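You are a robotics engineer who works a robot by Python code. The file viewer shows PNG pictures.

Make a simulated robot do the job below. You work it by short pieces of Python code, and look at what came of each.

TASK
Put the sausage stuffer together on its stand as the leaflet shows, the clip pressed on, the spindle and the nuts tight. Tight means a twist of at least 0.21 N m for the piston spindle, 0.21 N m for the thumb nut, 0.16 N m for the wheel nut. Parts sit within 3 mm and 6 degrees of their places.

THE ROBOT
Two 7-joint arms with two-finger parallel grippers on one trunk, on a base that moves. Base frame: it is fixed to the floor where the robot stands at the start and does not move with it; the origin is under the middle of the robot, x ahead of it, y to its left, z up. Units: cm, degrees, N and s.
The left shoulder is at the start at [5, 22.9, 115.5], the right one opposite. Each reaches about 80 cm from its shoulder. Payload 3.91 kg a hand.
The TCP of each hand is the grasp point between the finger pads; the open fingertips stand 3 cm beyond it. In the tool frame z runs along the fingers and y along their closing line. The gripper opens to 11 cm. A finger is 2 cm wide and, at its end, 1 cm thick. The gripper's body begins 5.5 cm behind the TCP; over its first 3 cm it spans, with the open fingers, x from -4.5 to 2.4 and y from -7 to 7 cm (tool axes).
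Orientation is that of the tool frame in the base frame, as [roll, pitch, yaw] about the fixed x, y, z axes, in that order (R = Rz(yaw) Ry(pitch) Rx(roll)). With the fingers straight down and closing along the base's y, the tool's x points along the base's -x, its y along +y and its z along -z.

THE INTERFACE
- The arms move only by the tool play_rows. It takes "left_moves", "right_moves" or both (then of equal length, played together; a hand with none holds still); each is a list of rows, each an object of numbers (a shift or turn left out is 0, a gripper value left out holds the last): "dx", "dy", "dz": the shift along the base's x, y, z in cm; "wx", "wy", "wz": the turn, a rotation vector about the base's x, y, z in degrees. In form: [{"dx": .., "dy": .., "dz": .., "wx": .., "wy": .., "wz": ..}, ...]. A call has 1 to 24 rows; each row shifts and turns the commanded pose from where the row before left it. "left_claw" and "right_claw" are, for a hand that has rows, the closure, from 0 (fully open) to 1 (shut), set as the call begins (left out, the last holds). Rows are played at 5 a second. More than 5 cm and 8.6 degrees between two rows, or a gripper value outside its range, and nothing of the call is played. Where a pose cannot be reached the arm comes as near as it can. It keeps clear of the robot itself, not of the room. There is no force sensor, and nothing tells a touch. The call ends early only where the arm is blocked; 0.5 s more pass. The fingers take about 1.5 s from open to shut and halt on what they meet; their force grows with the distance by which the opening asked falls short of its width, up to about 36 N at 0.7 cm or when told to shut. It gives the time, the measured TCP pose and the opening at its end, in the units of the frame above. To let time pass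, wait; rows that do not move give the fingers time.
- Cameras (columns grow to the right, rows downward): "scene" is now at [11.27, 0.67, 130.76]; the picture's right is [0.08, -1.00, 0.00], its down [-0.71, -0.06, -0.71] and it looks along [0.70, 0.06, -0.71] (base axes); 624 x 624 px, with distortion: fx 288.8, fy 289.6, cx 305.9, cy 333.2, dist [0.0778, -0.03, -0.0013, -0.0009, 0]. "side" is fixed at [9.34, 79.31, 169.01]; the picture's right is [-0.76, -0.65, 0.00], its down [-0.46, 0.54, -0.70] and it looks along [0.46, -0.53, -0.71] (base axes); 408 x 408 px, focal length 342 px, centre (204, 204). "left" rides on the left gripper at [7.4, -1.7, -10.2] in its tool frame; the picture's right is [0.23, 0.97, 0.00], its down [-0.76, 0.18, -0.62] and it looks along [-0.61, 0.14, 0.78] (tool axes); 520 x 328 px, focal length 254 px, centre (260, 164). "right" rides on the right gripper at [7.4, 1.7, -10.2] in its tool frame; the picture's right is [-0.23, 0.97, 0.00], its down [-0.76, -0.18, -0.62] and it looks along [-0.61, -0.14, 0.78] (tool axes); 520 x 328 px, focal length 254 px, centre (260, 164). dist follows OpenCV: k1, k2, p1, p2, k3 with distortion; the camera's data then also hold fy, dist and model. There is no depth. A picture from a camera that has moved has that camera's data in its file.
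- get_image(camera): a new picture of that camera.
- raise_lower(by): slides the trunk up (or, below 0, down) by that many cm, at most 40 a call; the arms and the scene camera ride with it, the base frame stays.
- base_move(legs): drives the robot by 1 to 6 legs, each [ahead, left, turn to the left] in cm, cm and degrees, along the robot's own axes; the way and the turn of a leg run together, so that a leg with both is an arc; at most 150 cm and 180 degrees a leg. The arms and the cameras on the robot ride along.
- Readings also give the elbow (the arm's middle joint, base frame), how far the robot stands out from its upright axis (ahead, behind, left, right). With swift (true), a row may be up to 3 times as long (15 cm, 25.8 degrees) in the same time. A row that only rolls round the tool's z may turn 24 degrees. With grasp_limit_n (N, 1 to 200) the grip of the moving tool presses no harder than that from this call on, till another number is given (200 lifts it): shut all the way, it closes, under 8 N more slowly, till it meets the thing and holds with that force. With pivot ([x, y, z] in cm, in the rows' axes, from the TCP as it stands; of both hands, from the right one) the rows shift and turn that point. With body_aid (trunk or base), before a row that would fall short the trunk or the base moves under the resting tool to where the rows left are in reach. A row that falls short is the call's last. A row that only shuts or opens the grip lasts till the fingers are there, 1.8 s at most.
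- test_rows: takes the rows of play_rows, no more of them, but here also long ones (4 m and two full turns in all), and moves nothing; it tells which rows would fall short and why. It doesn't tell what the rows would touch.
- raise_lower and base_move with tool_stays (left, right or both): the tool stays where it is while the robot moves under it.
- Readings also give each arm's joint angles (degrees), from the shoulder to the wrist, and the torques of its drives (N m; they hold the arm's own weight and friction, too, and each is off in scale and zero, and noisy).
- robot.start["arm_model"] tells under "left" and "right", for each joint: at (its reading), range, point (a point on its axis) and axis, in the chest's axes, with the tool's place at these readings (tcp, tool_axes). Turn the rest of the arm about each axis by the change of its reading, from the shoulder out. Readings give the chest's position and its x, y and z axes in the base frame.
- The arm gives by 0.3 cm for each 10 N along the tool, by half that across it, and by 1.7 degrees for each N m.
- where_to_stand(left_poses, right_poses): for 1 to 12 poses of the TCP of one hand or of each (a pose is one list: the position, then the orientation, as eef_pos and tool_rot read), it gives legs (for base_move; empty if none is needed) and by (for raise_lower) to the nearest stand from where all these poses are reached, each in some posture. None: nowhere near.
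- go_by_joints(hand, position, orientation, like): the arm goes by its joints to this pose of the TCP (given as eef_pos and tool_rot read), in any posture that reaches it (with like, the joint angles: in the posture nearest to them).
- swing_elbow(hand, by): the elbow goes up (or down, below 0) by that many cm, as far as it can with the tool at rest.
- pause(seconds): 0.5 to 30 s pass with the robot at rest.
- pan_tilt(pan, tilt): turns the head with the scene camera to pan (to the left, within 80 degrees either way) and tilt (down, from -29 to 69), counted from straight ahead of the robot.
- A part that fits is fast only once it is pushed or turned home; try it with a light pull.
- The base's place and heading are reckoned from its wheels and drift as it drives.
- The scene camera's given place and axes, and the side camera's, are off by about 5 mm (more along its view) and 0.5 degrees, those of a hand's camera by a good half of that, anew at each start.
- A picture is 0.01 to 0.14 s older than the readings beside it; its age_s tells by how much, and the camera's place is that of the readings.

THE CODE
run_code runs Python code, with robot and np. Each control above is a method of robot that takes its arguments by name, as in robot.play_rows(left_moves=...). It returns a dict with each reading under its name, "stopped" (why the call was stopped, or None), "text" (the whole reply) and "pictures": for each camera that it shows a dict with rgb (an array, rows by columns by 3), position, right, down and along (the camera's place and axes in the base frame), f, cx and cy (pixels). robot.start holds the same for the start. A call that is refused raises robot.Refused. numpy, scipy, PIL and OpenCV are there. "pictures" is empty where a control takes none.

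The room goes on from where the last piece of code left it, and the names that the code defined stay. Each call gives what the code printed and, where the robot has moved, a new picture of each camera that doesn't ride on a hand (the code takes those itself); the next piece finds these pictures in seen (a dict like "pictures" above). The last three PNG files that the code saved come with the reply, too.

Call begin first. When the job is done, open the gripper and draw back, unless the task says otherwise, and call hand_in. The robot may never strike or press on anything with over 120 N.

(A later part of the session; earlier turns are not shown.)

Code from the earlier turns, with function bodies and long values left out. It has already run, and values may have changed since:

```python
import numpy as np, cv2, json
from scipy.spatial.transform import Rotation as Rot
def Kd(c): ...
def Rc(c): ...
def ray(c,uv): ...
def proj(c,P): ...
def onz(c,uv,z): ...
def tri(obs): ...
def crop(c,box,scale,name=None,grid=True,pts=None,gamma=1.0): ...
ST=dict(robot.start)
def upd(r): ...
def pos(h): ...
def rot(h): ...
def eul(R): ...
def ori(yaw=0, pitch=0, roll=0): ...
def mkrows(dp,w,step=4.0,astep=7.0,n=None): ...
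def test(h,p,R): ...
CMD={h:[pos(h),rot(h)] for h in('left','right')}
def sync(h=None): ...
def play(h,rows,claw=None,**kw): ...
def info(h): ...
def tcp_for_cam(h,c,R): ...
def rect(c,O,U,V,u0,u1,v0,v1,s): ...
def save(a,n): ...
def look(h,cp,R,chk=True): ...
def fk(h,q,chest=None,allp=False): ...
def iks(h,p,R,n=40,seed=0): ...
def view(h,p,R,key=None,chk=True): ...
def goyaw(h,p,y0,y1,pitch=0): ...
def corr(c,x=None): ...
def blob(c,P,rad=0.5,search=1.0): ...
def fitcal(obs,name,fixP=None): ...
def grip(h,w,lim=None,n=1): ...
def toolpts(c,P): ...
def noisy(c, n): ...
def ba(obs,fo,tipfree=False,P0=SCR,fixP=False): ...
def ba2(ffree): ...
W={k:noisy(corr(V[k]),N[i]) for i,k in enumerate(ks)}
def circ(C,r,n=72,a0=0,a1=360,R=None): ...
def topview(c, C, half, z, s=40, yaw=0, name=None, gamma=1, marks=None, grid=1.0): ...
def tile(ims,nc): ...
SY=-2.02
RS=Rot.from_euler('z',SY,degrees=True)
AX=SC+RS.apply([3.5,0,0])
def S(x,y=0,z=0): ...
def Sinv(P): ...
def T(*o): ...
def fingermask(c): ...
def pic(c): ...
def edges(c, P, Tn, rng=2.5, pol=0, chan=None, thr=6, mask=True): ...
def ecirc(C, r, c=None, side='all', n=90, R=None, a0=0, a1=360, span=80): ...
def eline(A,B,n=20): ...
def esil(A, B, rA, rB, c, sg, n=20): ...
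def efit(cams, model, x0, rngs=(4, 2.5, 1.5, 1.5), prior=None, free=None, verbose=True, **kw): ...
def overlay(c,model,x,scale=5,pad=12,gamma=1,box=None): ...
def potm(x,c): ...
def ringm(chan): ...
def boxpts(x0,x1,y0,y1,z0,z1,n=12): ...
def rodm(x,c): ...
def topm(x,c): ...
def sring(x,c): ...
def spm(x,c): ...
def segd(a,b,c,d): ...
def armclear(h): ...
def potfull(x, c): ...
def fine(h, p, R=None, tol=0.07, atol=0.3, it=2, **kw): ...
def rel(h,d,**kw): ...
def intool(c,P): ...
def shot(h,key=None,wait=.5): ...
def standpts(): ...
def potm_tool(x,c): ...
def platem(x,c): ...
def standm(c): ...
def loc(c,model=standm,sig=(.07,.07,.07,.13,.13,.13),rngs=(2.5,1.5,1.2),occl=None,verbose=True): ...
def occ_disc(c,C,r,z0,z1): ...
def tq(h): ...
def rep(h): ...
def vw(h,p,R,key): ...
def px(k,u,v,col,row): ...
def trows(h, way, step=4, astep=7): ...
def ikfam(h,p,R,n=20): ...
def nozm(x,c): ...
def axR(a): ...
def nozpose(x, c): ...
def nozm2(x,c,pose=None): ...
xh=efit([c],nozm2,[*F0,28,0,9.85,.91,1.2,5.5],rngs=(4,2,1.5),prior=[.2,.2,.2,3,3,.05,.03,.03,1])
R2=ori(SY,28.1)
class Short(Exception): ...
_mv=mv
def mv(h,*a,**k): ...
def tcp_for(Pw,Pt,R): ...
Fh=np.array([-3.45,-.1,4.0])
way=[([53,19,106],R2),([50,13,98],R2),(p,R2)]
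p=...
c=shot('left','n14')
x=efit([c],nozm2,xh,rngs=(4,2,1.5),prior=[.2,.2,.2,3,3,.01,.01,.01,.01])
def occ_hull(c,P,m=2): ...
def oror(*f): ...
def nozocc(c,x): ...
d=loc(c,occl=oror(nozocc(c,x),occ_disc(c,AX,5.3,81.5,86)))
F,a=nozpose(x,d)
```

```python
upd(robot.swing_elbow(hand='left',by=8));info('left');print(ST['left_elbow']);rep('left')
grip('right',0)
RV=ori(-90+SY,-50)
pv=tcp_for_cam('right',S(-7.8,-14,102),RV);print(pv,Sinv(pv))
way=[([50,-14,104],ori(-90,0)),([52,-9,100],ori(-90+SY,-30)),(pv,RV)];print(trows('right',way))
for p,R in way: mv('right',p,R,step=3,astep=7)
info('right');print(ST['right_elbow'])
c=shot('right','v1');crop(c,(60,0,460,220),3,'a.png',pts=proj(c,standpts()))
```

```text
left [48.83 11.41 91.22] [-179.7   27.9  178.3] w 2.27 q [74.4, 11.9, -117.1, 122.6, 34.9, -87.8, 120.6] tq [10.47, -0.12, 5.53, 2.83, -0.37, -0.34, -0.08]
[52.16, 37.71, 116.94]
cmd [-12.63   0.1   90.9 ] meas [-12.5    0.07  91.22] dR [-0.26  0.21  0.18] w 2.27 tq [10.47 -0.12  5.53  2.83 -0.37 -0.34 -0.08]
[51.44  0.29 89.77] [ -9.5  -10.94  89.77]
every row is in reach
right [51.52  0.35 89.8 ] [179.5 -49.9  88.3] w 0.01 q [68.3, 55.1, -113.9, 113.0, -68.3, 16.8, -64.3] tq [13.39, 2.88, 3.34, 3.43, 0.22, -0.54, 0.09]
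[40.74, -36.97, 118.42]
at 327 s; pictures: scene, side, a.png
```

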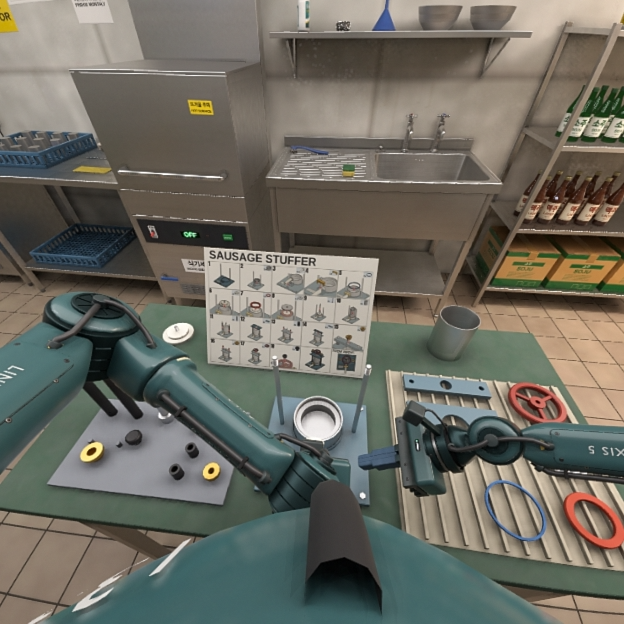

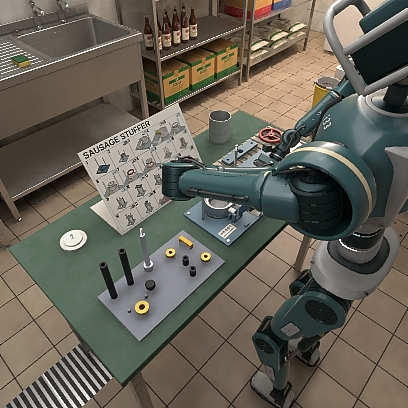

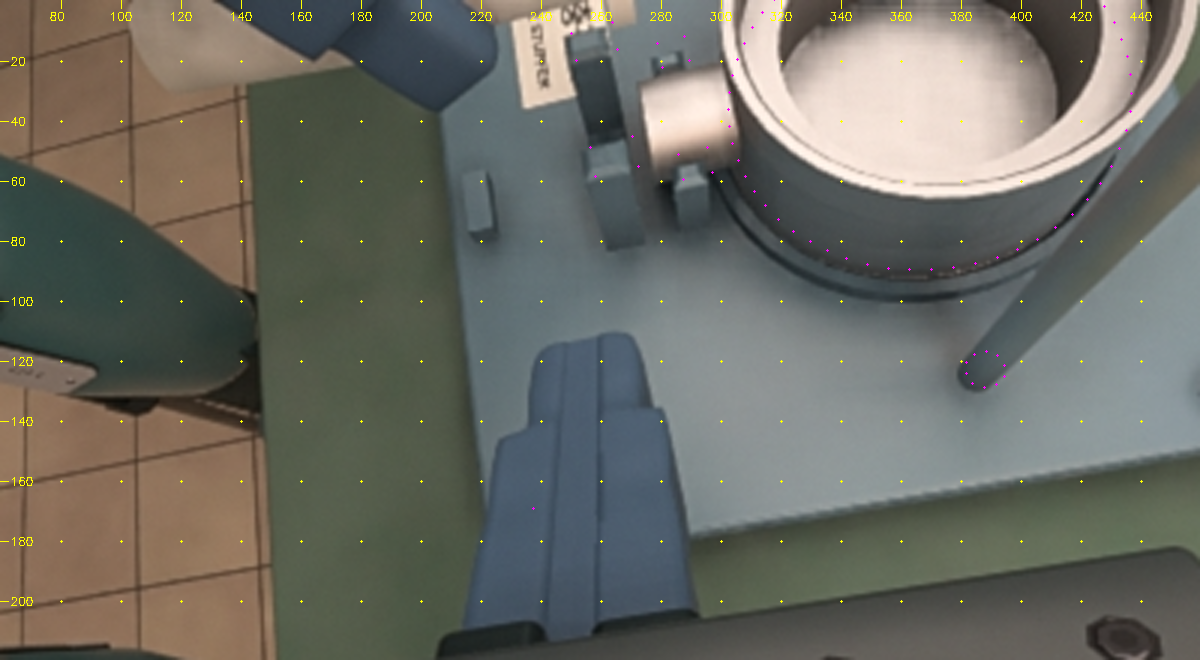

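```python
RV=ori(-90+SY,-62);pv=tcp_for_cam('right',S(-7.9,-15.5,100),RV);mv('right',pv,RV);info('right')
rel('left',[-.15,0,-2.3],step=1);rep('left')
def sideshot():
    c=shot('right');d=loc(c,occl=occ_disc(c,AX,5.3,81.5,86),sig=(.12,.12,.12,.15,.15,.15));return d
d=sideshot()
def onplane(c,uv,O,nrm):
    v=ray(c,uv);o=np.array(c['position']);t=((np.array(O)-o)@nrm)/(v@nrm);return o+v*(t if v.ndim==1 else t[:,None])
def sideview(d,x0,x1,z0,z1,y=0,s=60,gamma=.8):
    im=rect(d,S(0,y,0),RS.apply([1,0,0]),np.array([0,0,1.]),x0,x1,z0,z1,s);im=np.ascontiguousarray((255*(im/255.)**gamma).astype(np.uint8))
    for x in np.arange(np.ceil(x0),x1):
        cv2.putText(im,str(int(x)),(int((x-x0)*s)-8,12),0,.4,(255,255,0),1)
        for z in np.arange(np.ceil(z0),z1):
            cv2.circle(im,(int(round((x-x0)*s)),int(round((z1-z)*s))),1,(255,0,255),-1)
            if x==np.ceil(x0): cv2.putText(im,str(int(z)),(2,int((z1-z)*s)+4),0,.4,(255,255,0),1)
    return im
save(sideview(d,-19,-4,80,91,s=70),'a.png')
```

```text
right [51.26  1.36 88.59] [179.2 -61.9  88.8] w 0.01 q [44.3, 55.7, -90.4, 105.8, -45.9, 24.3, -96.0] tq [10.96, 4.19, 3.54, 4.0, 0.57, 0.24, -0.04]
cmd [-12.78   0.09  88.6 ] meas [-12.61   0.08  88.68] dR [-0.26  0.21  0.18] w 2.27 tq [10.33 -0.9   4.9   2.44 -0.54 -0.22 -0.02]
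loc [ 0.17 -0.06  0.03  0.15  0.14  0.01] n 63 scr 1 tcp [-9.49 -9.96 88.66]
at 329 s; pictures: scene, side, a.png
```

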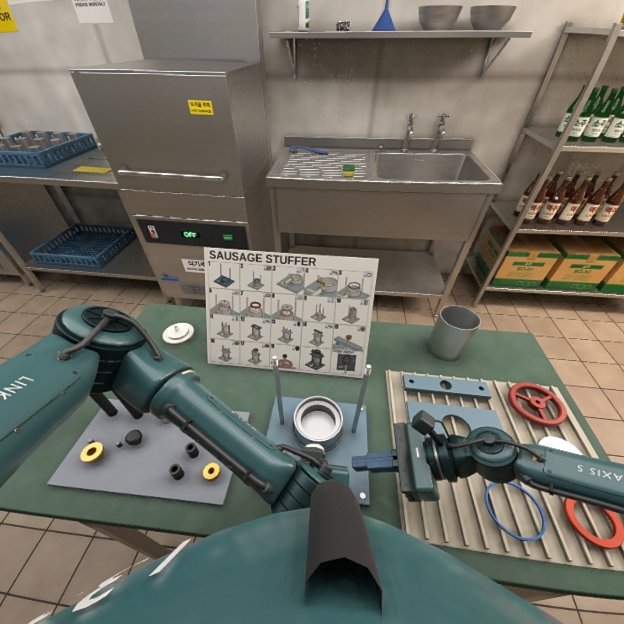

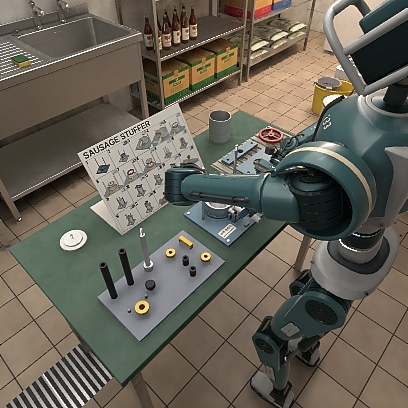

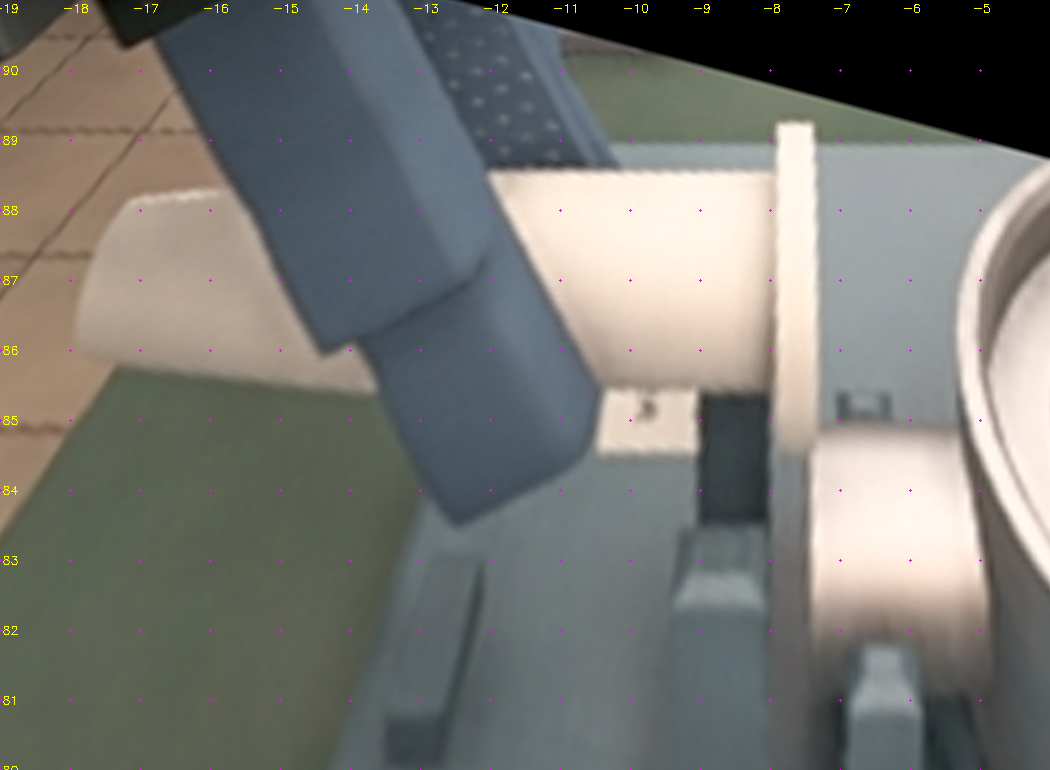

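```python
rel('left',[-.11,0,-.6],n=2);rep('left')
d=sideshot();a=sideview(d,-12,-4,80,90,s=80)
c=shot('left');dl=loc(c,occl=oror(nozocc(c,xh),occ_disc(c,AX,5.3,81.5,86)));F,ax=nozpose(xh,dl);print(Sinv(F),RS.inv().apply(ax))
save(tile([a,crop(dl,(200,60,330,200),5.5,pts=proj(dl,standpts()),gamma=.7)],2),'a.png')
```

```text
cmd [-12.89   0.09  88.  ] meas [-12.68   0.09  88.16] dR [-0.26  0.21  0.18] w 2.27 tq [10.26 -1.16  5.1   2.62 -0.48 -0.2  -0.04]
loc [ 0.15 -0.08  0.06  0.14  0.17  0.03] n 73 scr 1 tcp [-9.52 -9.97 88.69]
loc [-0.11  0.11  0.04  0.01  0.22 -0.07] n 92 scr 0 tcp [-12.79   0.18  88.22]
[-7.87  0.07 86.28] [-1.   -0.01  0.01]
at 331 s; pictures: scene, side, a.png
```

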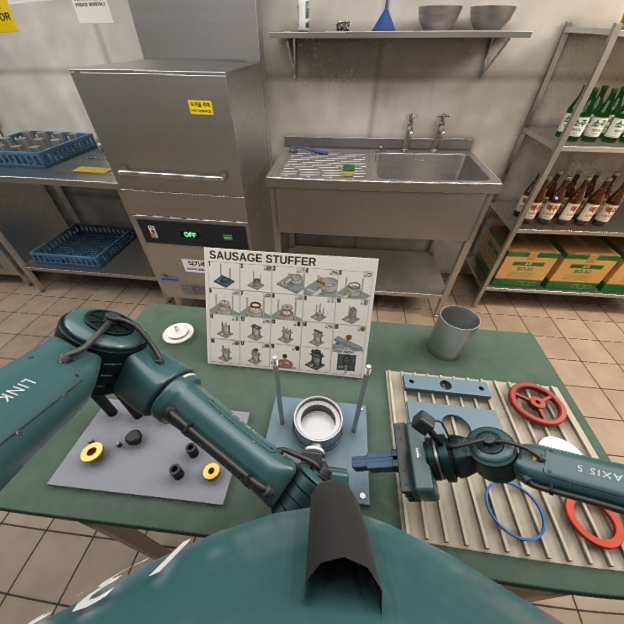

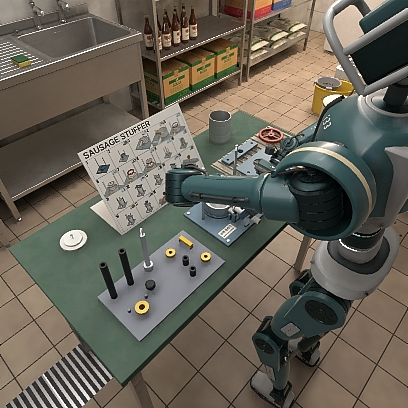

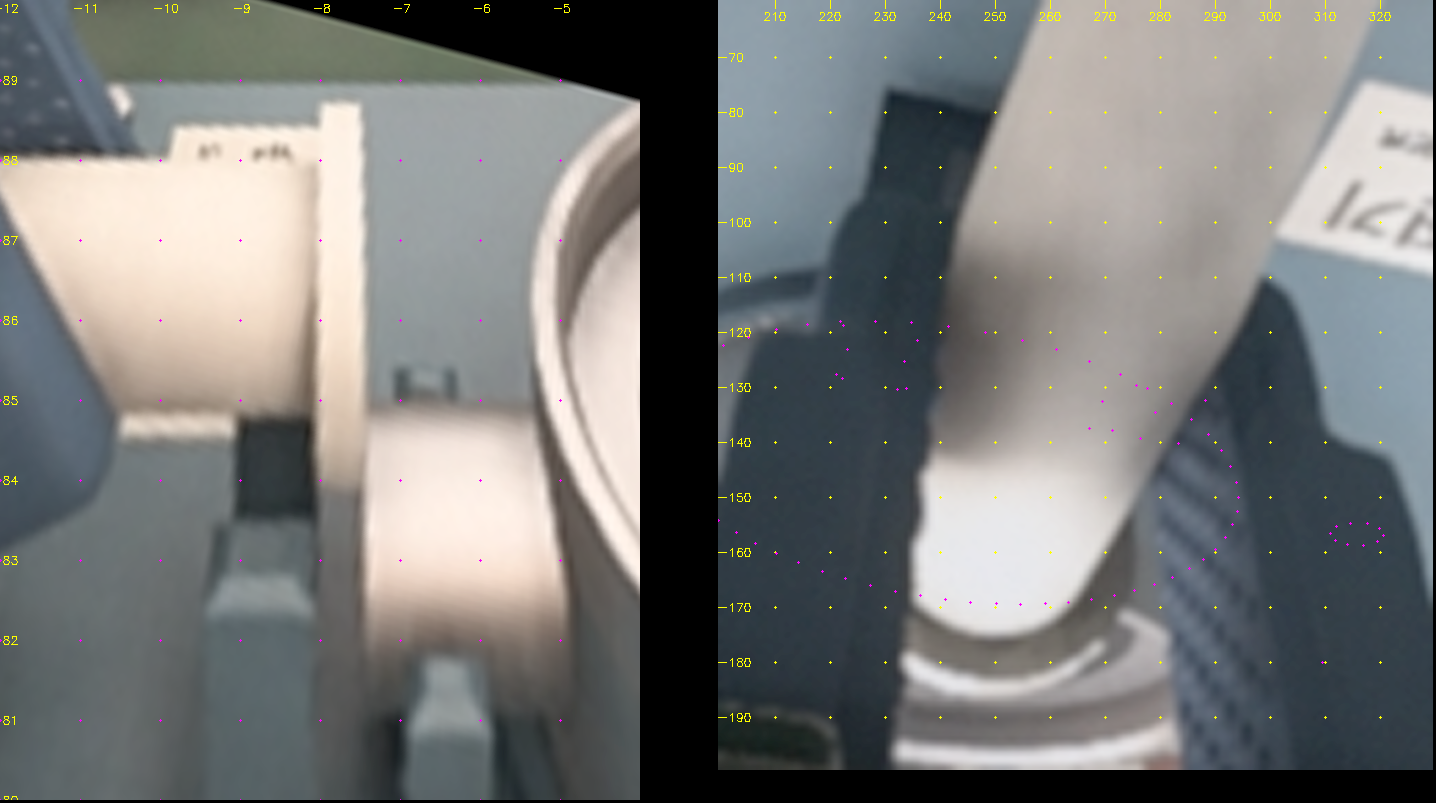

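```python
def jac(h):
    q=np.array(ST[h+'_joint angles'],float);P,R=fk(h,q);J=np.zeros((6,7))
    for i in range(7):
        qq=q.copy();qq[i]+=.1;P2,R2_=fk(h,qq);J[:3,i]=(P2-P)/100/np.radians(.1);J[3:,i]=(R2_*R.inv()).as_rotvec()/np.radians(.1)
    return J
SIG=np.array([.45,.45,.25,.25,.09,.09,.06])
def tqavg(h,n=3):
    a=[]
    for i in range(n): upd(robot.pause(seconds=.5));a.append(tq(h))
    return np.mean(a,0)
def force(h,t0,t=None):
    # force on the hand (N), from the change of the drive torques
    t=tq(h) if t is None else t
    A=jac(h)[:3].T/SIG[:,None];return -np.linalg.solve(A.T@A+np.eye(3)/15**2,A.T@((t-t0)/SIG))
def descend(h,zs,fmax=12,t0=None,n=1,show=True):
    t0=tq(h) if t0 is None else t0
    for dz in zs:
        rel(h,[0,0,dz],n=n);F=force(h,t0)
        if show: print('cmd',Sinv(CMD[h][0]),'meas',Sinv(pos(h)),'F',np.round(F,1))
        if F[2]>fmax: return True
    return False
rel('left',[0,-.04,0]);t0=tqavg('left')
print(descend('left',[-.4]*7+[-.2]*3,t0=t0,n=2))
d=sideshot();save(sideview(d,-19,-4,79,89,s=70),'a.png')
```

```text
cmd [-12.89   0.05  87.6 ] meas [-12.65   0.03  87.88] F [-1.   1.1  5.6]
cmd [-12.89   0.05  87.2 ] meas [-12.73   0.06  87.6 ] F [-1.9  2.8  9.2]
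cmd [-12.89   0.05  86.8 ] meas [-12.77   0.07  87.3 ] F [-2.9  2.7  9.9]
cmd [-12.89   0.05  86.4 ] meas [-12.71   0.07  86.93] F [-2.1  2.   8.7]
cmd [-12.89   0.05  86.  ] meas [-12.84   0.08  86.55] F [-2.4  2.1  9.6]
cmd [-12.89   0.05  85.6 ] meas [-12.8    0.    86.11] F [-2.4  2.3  8.7]
cmd [-12.89   0.05  85.2 ] meas [-12.78  -0.03  85.61] F [-1.8  2.4  8.2]
cmd [-12.89   0.05  85.  ] meas [-12.74   0.05  85.54] F [-2.2  2.5  9.1]
cmd [-12.89   0.05  84.8 ] meas [-12.8   -0.06  85.56] F [-2.8  3.9 14.7]
True
loc [ 0.16  0.01 -0.    0.2   0.16 -0.  ] n 71 scr 1 tcp [ -9.51 -10.02  88.64]
at 340 s; pictures: scene, side, a.png
```

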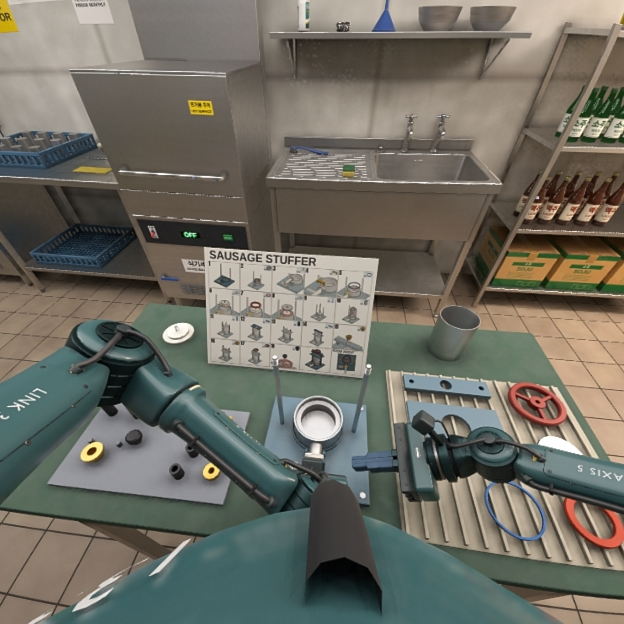

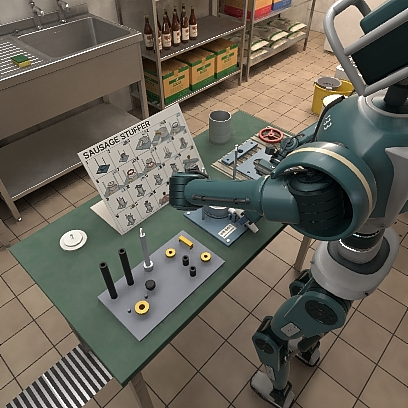

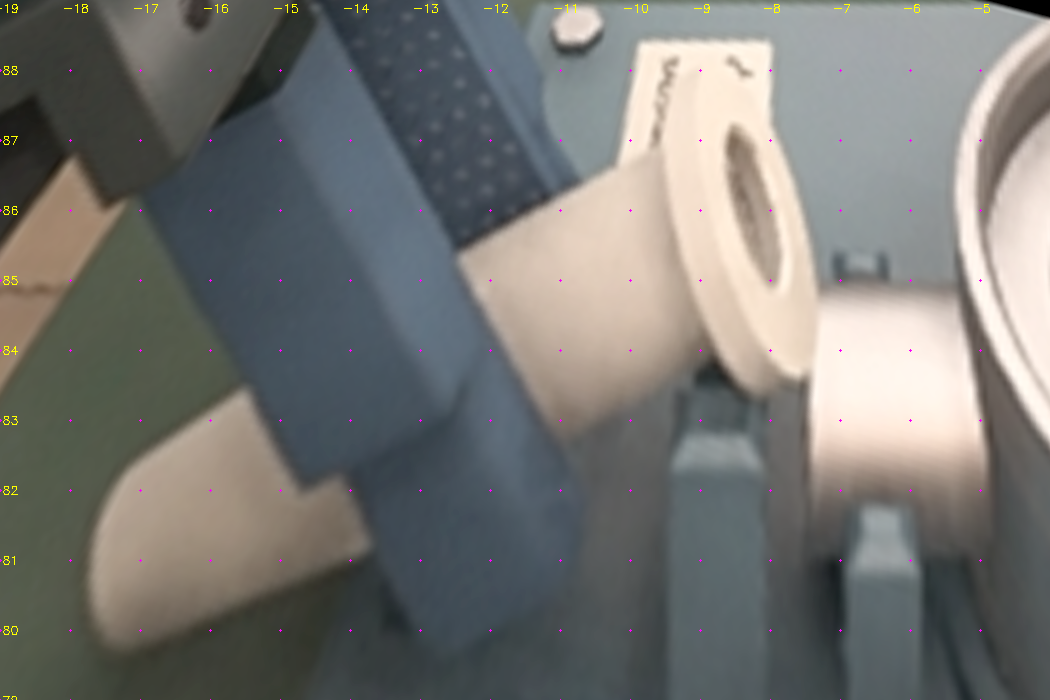

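```python
rel('left',[-.3,0,4.2],step=1)
d=sideshot();a1=sideview(d,-19,-4,81,91,s=55)
gp=CMD['left'][0]+CMD['left'][1].apply([0,0,2.1])
R3=ori(SY,3)
mv('left',gp-R3.apply([0,0,2.1]),R3,astep=4);rep('left');info('left');print(ST['left_elbow'])
d=sideshot();save(tile([a1,sideview(d,-19,-4,81,91,s=55)],2),'a.png')
```

```text
loc [ 0.09 -0.11 -0.01  0.03  0.04  0.12] n 51 scr 1 tcp [ -9.52 -10.16  88.62]
cmd [-12.31   0.04  89.25] meas [-12.11   0.01  89.36] dR [ 0.1  -0.    0.23] w 2.25 tq [12.11  0.32  5.95  2.47 -0.15 -0.05 -0.08]
left [49.22 11.33 89.36] [179.9   3.  178.2] w 2.25 q [73.9, 16.2, -109.3, 110.9, 63.2, -74.8, 99.4] tq [12.11, 0.32, 5.95, 2.47, -0.15, -0.05, -0.08]
[51.58, 39.29, 117.07]
loc [ 0.08 -0.1  -0.01  0.01  0.01  0.09] n 44 scr 1 tcp [ -9.53 -10.16  88.61]
at 344 s; pictures: scene, side, a.png
```

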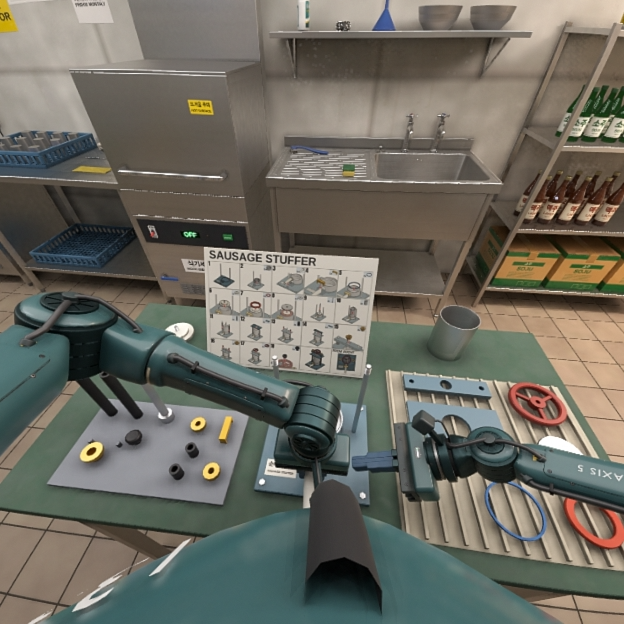

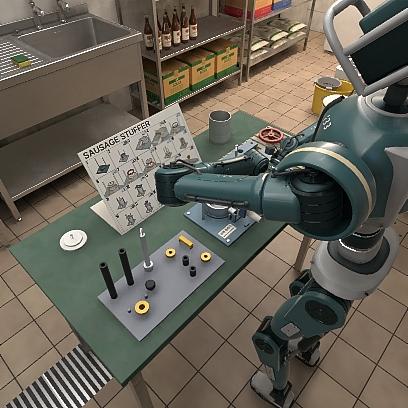

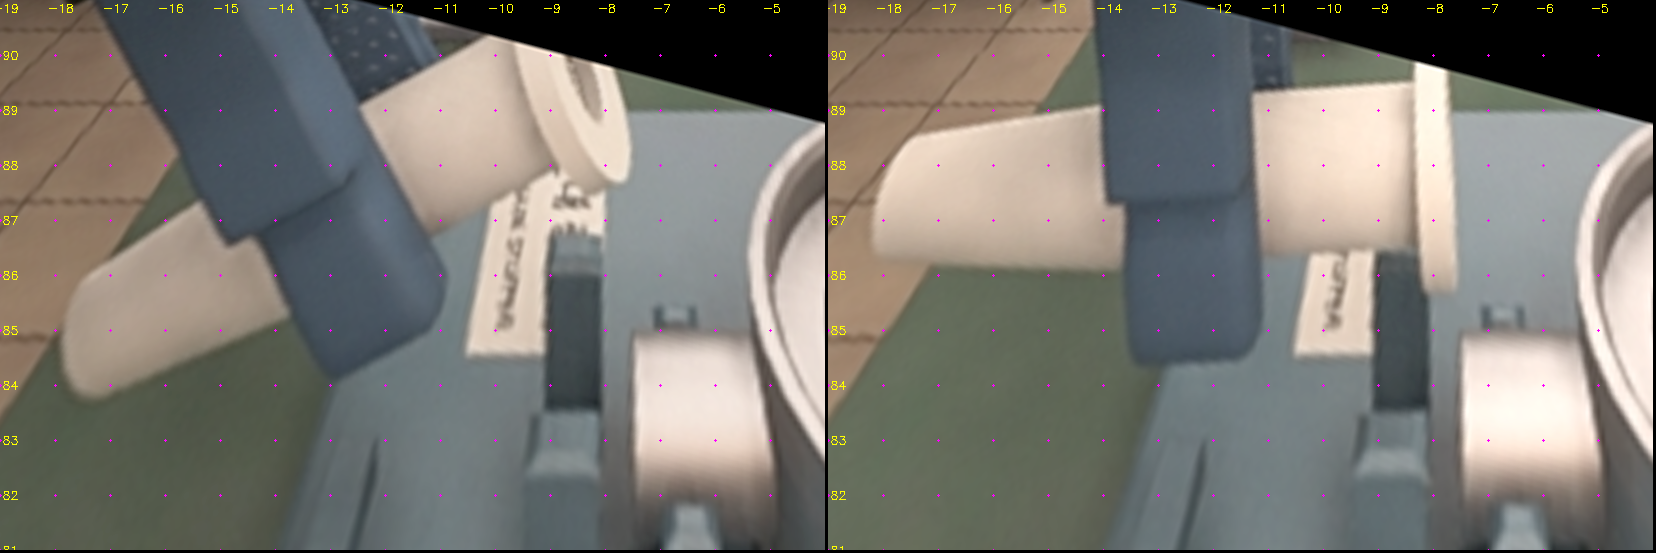

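```python
gp=CMD['left'][0]+CMD['left'][1].apply([0,0,1.6])
R3=ori(SY,0.2)
mv('left',gp-R3.apply([0,0,1.6]),R3,astep=4);rel('left',[0,0,-.9],n=2);rep('left')
d=sideshot();a1=sideview(d,-15,-4,81,90,s=80)
c=shot('left');dl=loc(c,occl=oror(occ_hull(c,toolpts(c,boxpts(-5,7,-1.9,1.9,0,3.5))),occ_disc(c,AX,5.3,81.5,86)))
save(tile([a1,crop(dl,(180,0,350,210),3.5,pts=proj(dl,standpts()),gamma=.7)],2),'a.png')
```

```text
cmd [-12.23   0.04  88.35] meas [-11.95   0.07  88.46] dR [0.11 0.2  0.22] w 2.25 tq [11.45 -0.22  5.61  2.47 -0.12  0.02 -0.05]
loc [ 0.07 -0.07 -0.02 -0.01 -0.03  0.04] n 51 scr 1 tcp [ -9.54 -10.12  88.6 ]
loc [-0.03  0.07  0.07 -0.03  0.03  0.04] n 48 scr 2 tcp [-11.98   0.17  88.52]
at 346 s; pictures: scene, side, a.png
```

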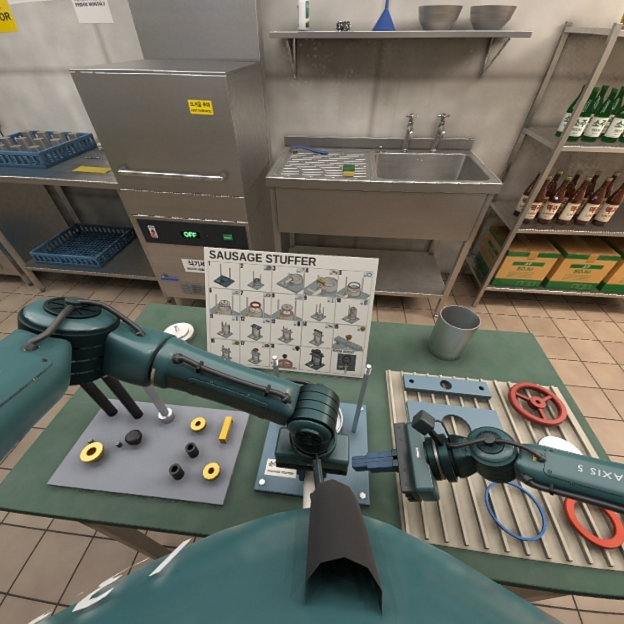

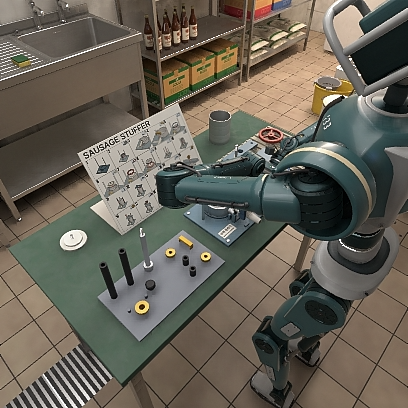

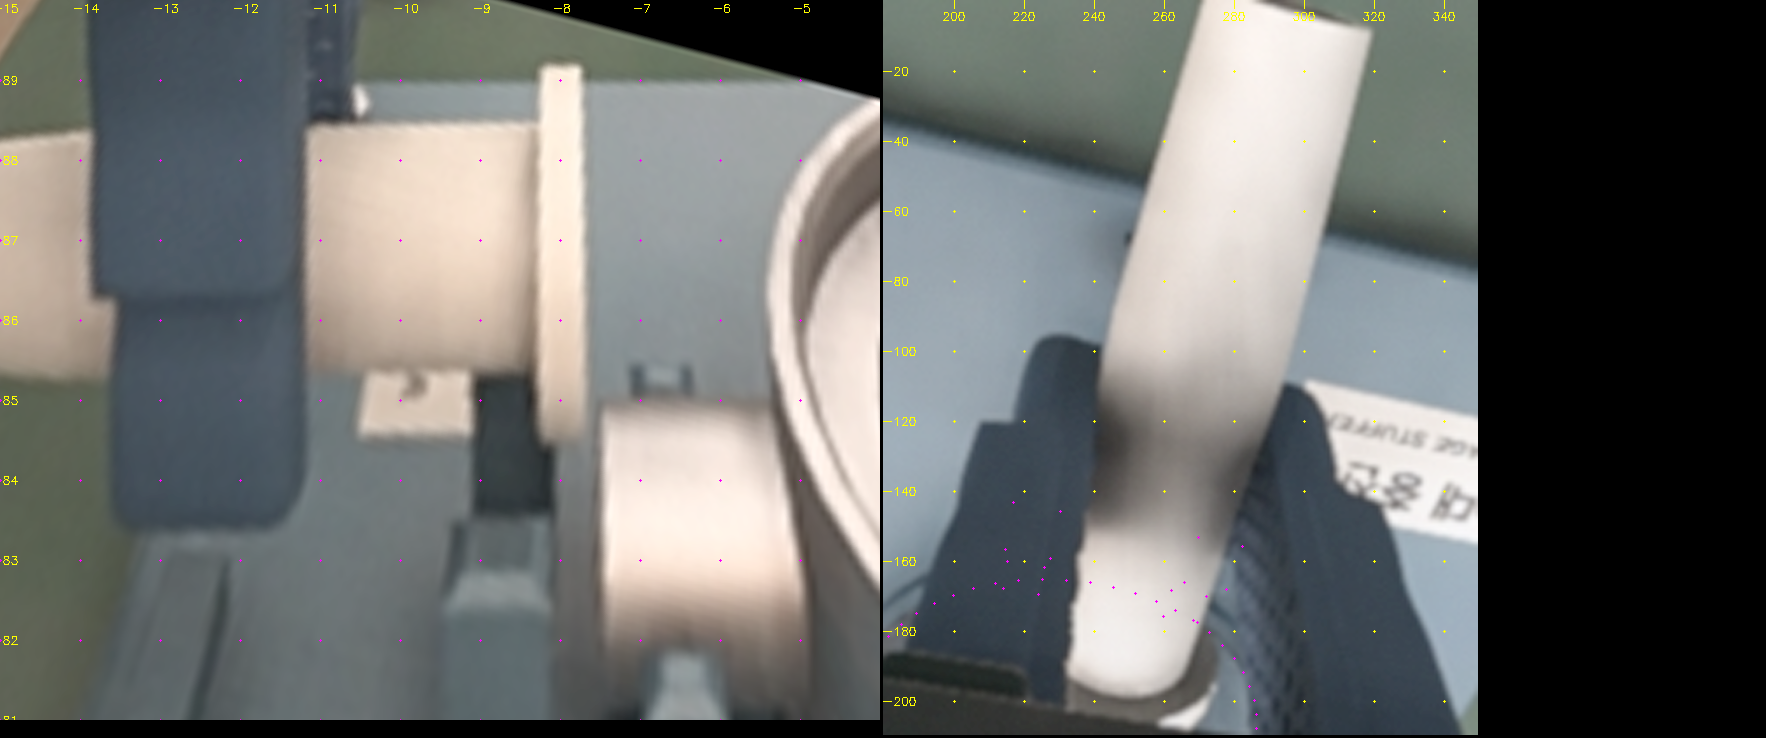

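```python
rel('left',[.12,-.06,0]);t0=tqavg('left')
print(descend('left',[-.3,-.25,-.2],t0=t0,fmax=3.5))
d=sideshot();a1=sideview(d,-11,-4,81,90,s=80)
for i in range(2):
    rel('left',[.12,0,0]);print(force('left',t0));rep('left')
d=sideshot();a2=sideview(d,-11,-4,81,90,s=80)
save(tile([a1,a2],2),'a.png')
```

```text
cmd [-12.11  -0.02  88.05] meas [-11.91   0.13  88.17] F [-0.2  0.7  1.7]
cmd [-12.11  -0.02  87.8 ] meas [-11.63   0.02  87.9 ] F [-0.2  0.7  1.9]
cmd [-12.11  -0.02  87.6 ] meas [-11.83   0.09  87.69] F [0.  0.4 1. ]
False
loc [ 0.08 -0.05 -0.01 -0.01  0.05 -0.03] n 52 scr 1 tcp [ -9.53 -10.1   88.61]
[-1.87  0.21 -0.07]
cmd [-11.99  -0.01  87.6 ] meas [-11.79   0.1   87.7 ] dR [0.11 0.3  0.12] w 2.25 tq [12.4   0.52  6.5   1.28 -0.25 -0.02 -0.06]
[-2.63  1.19 -0.01]
cmd [-11.87  -0.01  87.6 ] meas [-11.64  -0.05  87.75] dR [0.21 0.29 0.22] w 2.25 tq [12.79 -0.22  6.66  1.45 -0.53  0.11 -0.11]
loc [ 0.06 -0.03 -0.01 -0.05  0.   -0.07] n 52 scr 1 tcp [ -9.56 -10.08  88.62]
at 352 s; pictures: scene, side, a.png
```

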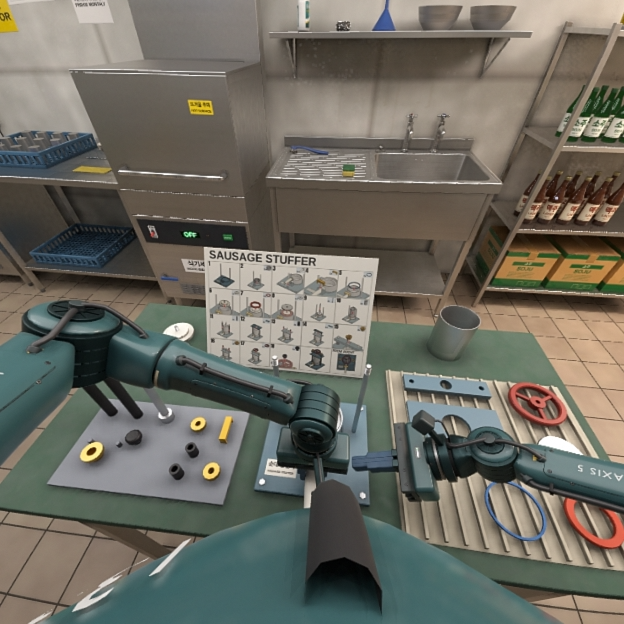

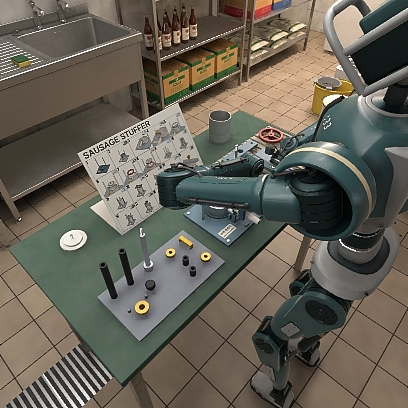

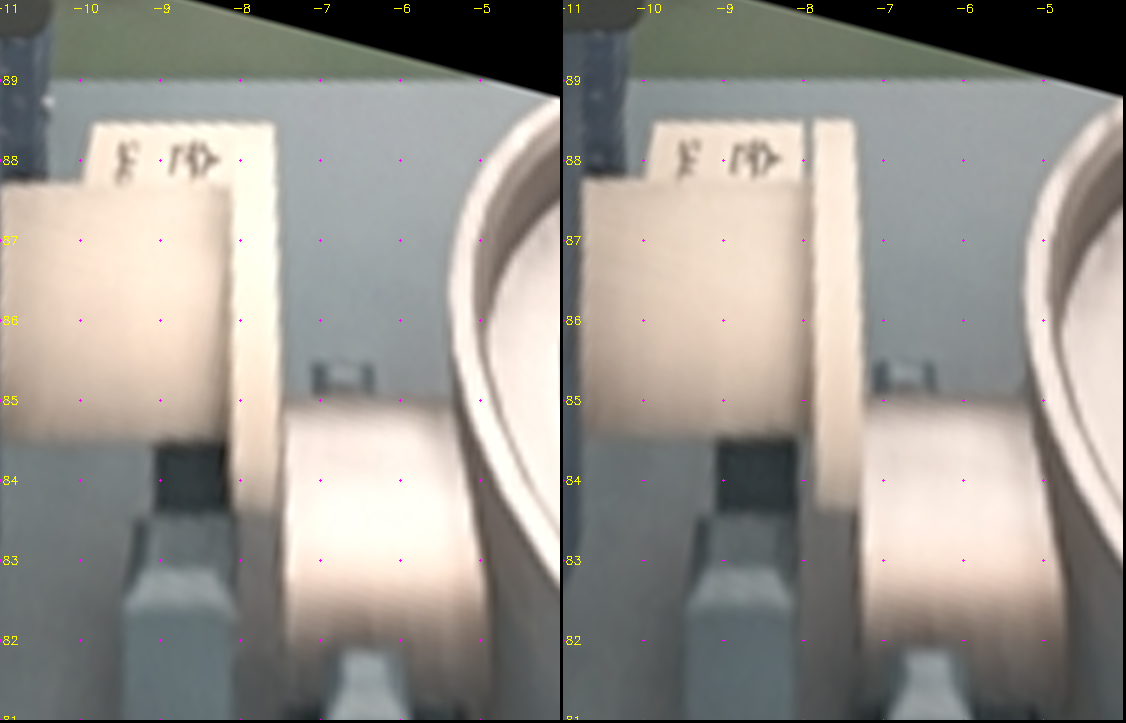

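```python
rel('left',[-.09,0,0]);rel('left',[0,0,-.15]);t0=tqavg('left')
print(descend('left',[-.25]*10+[-.15]*4,t0=t0,fmax=4))
d=sideshot();save(sideview(d,-19,-4,79,89,s=70),'a.png')
```

```text
cmd [-11.96  -0.01  87.2 ] meas [-11.7   -0.05  87.32] F [-0.2  0.6  1.4]
cmd [-11.96  -0.01  86.95] meas [-11.71   0.19  87.06] F [ 0.4  0.4 -0. ]
cmd [-11.96  -0.01  86.7 ] meas [-11.62  -0.03  86.89] F [-0.1  0.5  1.1]
cmd [-11.96  -0.01  86.45] meas [-11.6    0.13  86.65] F [ 0.5  0.1 -0.5]
cmd [-11.96  -0.01  86.2 ] meas [-11.62   0.07  86.26] F [-0.   0.5  1. ]
cmd [-11.96  -0.01  85.95] meas [-11.58   0.17  86.16] F [0.2 0.7 1.5]
cmd [-11.96  -0.01  85.7 ] meas [-11.75   0.    85.87] F [0.4 0.7 1.7]
cmd [-11.96  -0.01  85.45] meas [-11.63  -0.01  85.63] F [0.4 0.4 1.2]
cmd [-11.96  -0.01  85.2 ] meas [-11.71   0.08  85.25] F [0.4 0.5 1.3]
cmd [-11.96  -0.01  84.95] meas [-11.69   0.05  85.09] F [0.3 0.8 1.5]
cmd [-11.96  -0.01  84.8 ] meas [-11.62   0.19  85.06] F [0.1 0.8 1.6]
cmd [-11.96  -0.01  84.65] meas [-11.61  -0.    84.91] F [ 0.6 -0.  -0.7]
cmd [-11.96  -0.01  84.5 ] meas [-11.63   0.05  84.9 ] F [0.7 0.2 2.1]
cmd [-11.96  -0.01  84.35] meas [-11.63   0.05  84.89] F [0.3 1.4 6.7]
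True
loc [ 0.08 -0.07 -0.01 -0.01  0.05  0.  ] n 48 scr 1 tcp [ -9.54 -10.12  88.61]
at 362 s; pictures: scene, side, a.png
```

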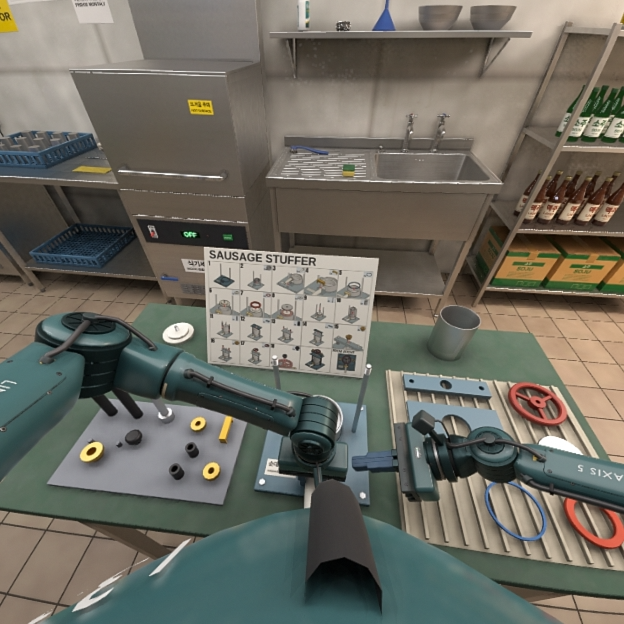

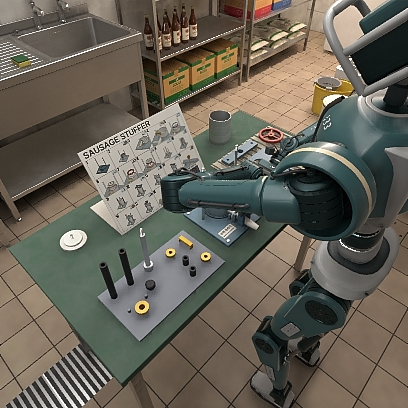

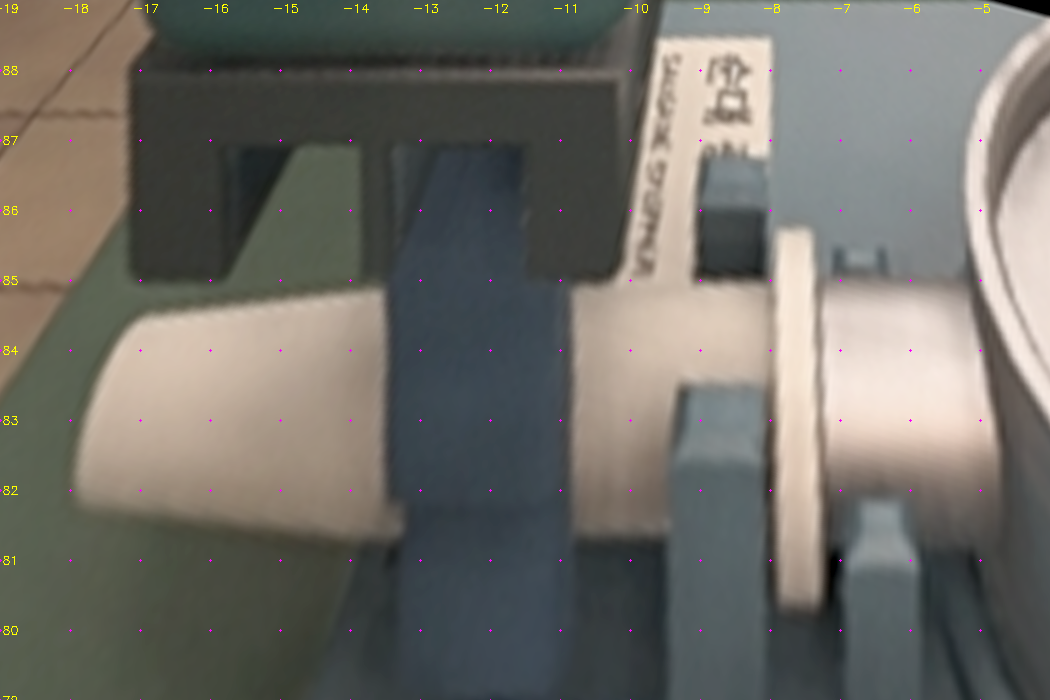

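```python
rel('left',[0,0,.2]);grip('left',4.5,lim=200);rel('left',[0,0,8],step=2)
d=sideshot();a=sideview(d,-19,-4,79,89,s=50);W['v2']=d
grip('left',8)
mv('left',[51,28,96],ori(0));info('left');print(ST['left_elbow'])
mv('left',[53,31,91],ori(0),step=2);shot('left','c1')
mv('left',[53,33,93],ori(-45),step=2);shot('left','c2')
mv('left',[57,34,92],ori(-90),step=2);shot('left','c3');info('left');print(ST['left_elbow'],armclear('left'))
CL0=np.array([58.6,30.2,82.5])
ims=[]
for k in('c1','c2','c3','n14'):
    u=proj(W[k],CL0);ims.append(crop(W[k],np.r_[u-48,u+48],7,gamma=1.3))
save(tile(ims,2),'b.png');save(a,'a.png')
```

```text
loc [ 0.08 -0.09  0.    0.02  0.06  0.08] n 68 scr 1 tcp [ -9.52 -10.15  88.62]
left [51.19 28.18 96.19] [-179.6    0.  -179.7] w 7.94 q [85.4, 51.1, -108.3, 127.1, 74.2, -74.2, 78.6] tq [9.73, 0.22, 5.58, 1.26, -0.04, -0.14, 0.03]
[43.34, 56.12, 123.83]
left [57.2  33.98 92.09] [-179.7   -0.1   90.5] w 7.94 q [86.6, 52.3, -116.4, 110.6, 76.9, -64.0, -27.9] tq [11.51, 1.15, 5.61, 1.06, -0.05, -0.05, 0.0]
[42.79, 56.43, 124.86] [np.float64(16.8), np.float64(31.6)]
at 373 s; pictures: scene, side, b.png, a.png
```

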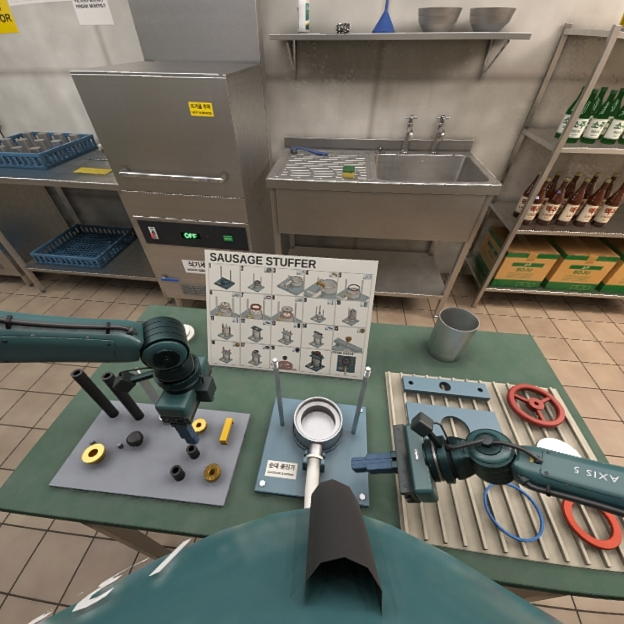

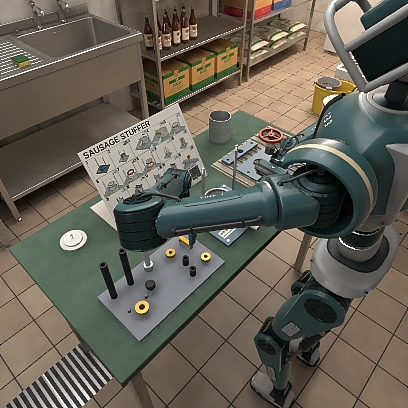

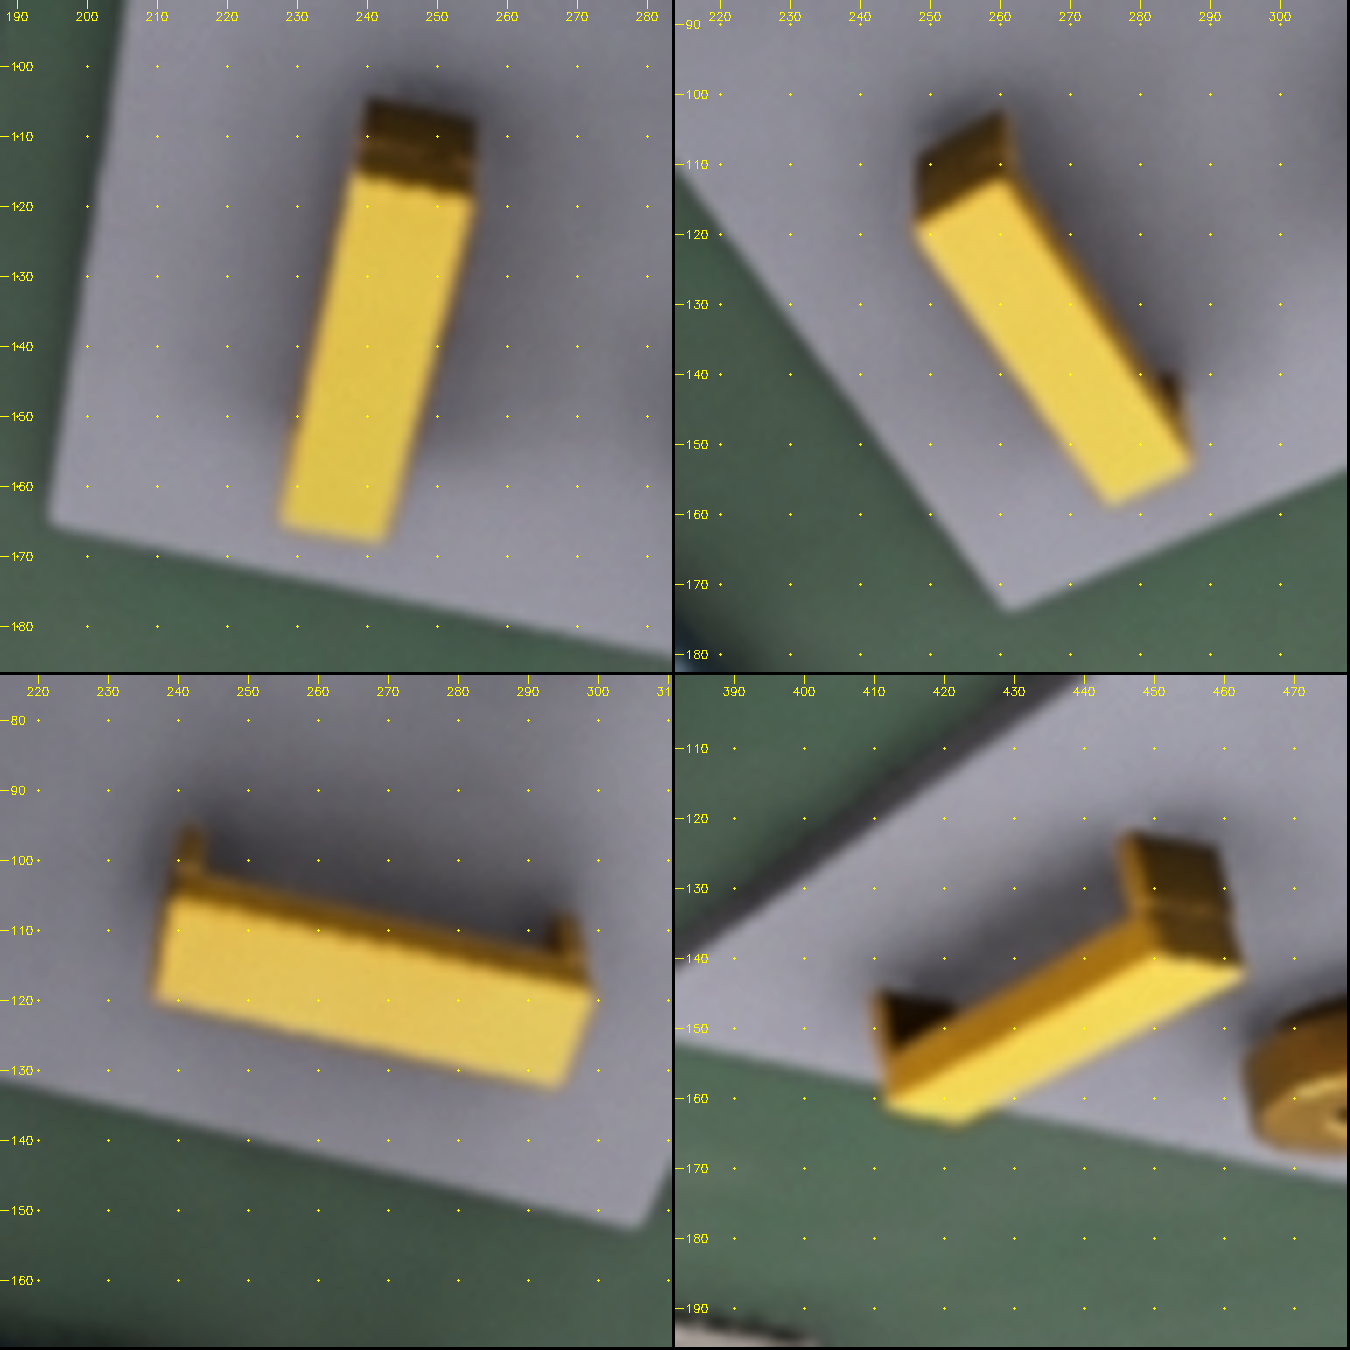

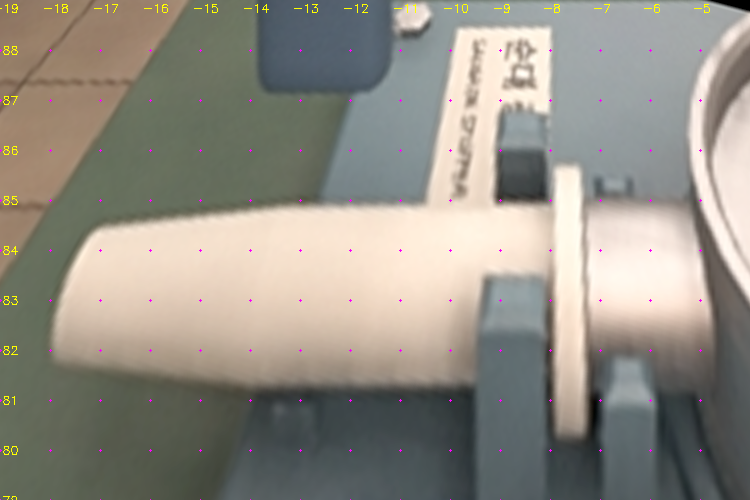

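```python
def rectE(C,ang,a,b,n=12,opts={},R=None):
    Rr=Rot.from_euler('z',ang,degrees=True) if R is None else R
    K=[np.array(C,float)+Rr.apply([sx*a,sy*b,0]) for sx,sy in((1,-1),(1,1),(-1,1),(-1,-1))]
    return [(*eline(K[i],K[(i+1)%4],max(4,int(n*(b if i%2==0 else a)/max(a,b)))),opts) for i in range(4)]
YEL=[.6,.9,-.9]
def clipm(x,c): return rectE(x[:3],x[3],x[4],x[5],24,{'pol':-1,'chan':YEL})
P=T(('c1',(240.8,142.5)),('c2',(268.3,136)),('c3',(267,119)))[0];print(P)
cs=[W[k] for k in('c1','c2','c3','n2','n7')]
xc=efit(cs,clipm,[*P,-1,2.55,.65],rngs=(3,2,1.5))
print('leg bottom',T(('c1',(240,104.2)),('c2',(248.3,109))),T(('c1',(255.7,107.3)),('c2',(260.8,102)),('n14',(459,124))))
for c in cs[:3]: efit([c],clipm,xc,rngs=(3,2,1.5),free=[0,1,3])
```

```text
[58.78 30.64 82.61]
Traceback (most recent call last):
  File "code62", line 10, in <module>
    xc=efit(cs,clipm,[*P,-1,2.55,.65],rngs=(3,2,1.5))
  File "code25", line 75, in efit
    s=least_squares(f,x[free],loss='cauchy',f_scale=.5);x[free]=s.x
  File "code25", line 72, in f
    if ok.any(): r.append(((proj(c,m[0][ok])-q[ok])*nr[ok]).sum(1))
                                   ~~~~^^^^
IndexError: boolean index did not match indexed array along axis 0; size of axis is 4 but size of corresponding boolean axis is 6
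at 373 s; pictures: none, as the robot has not moved
```

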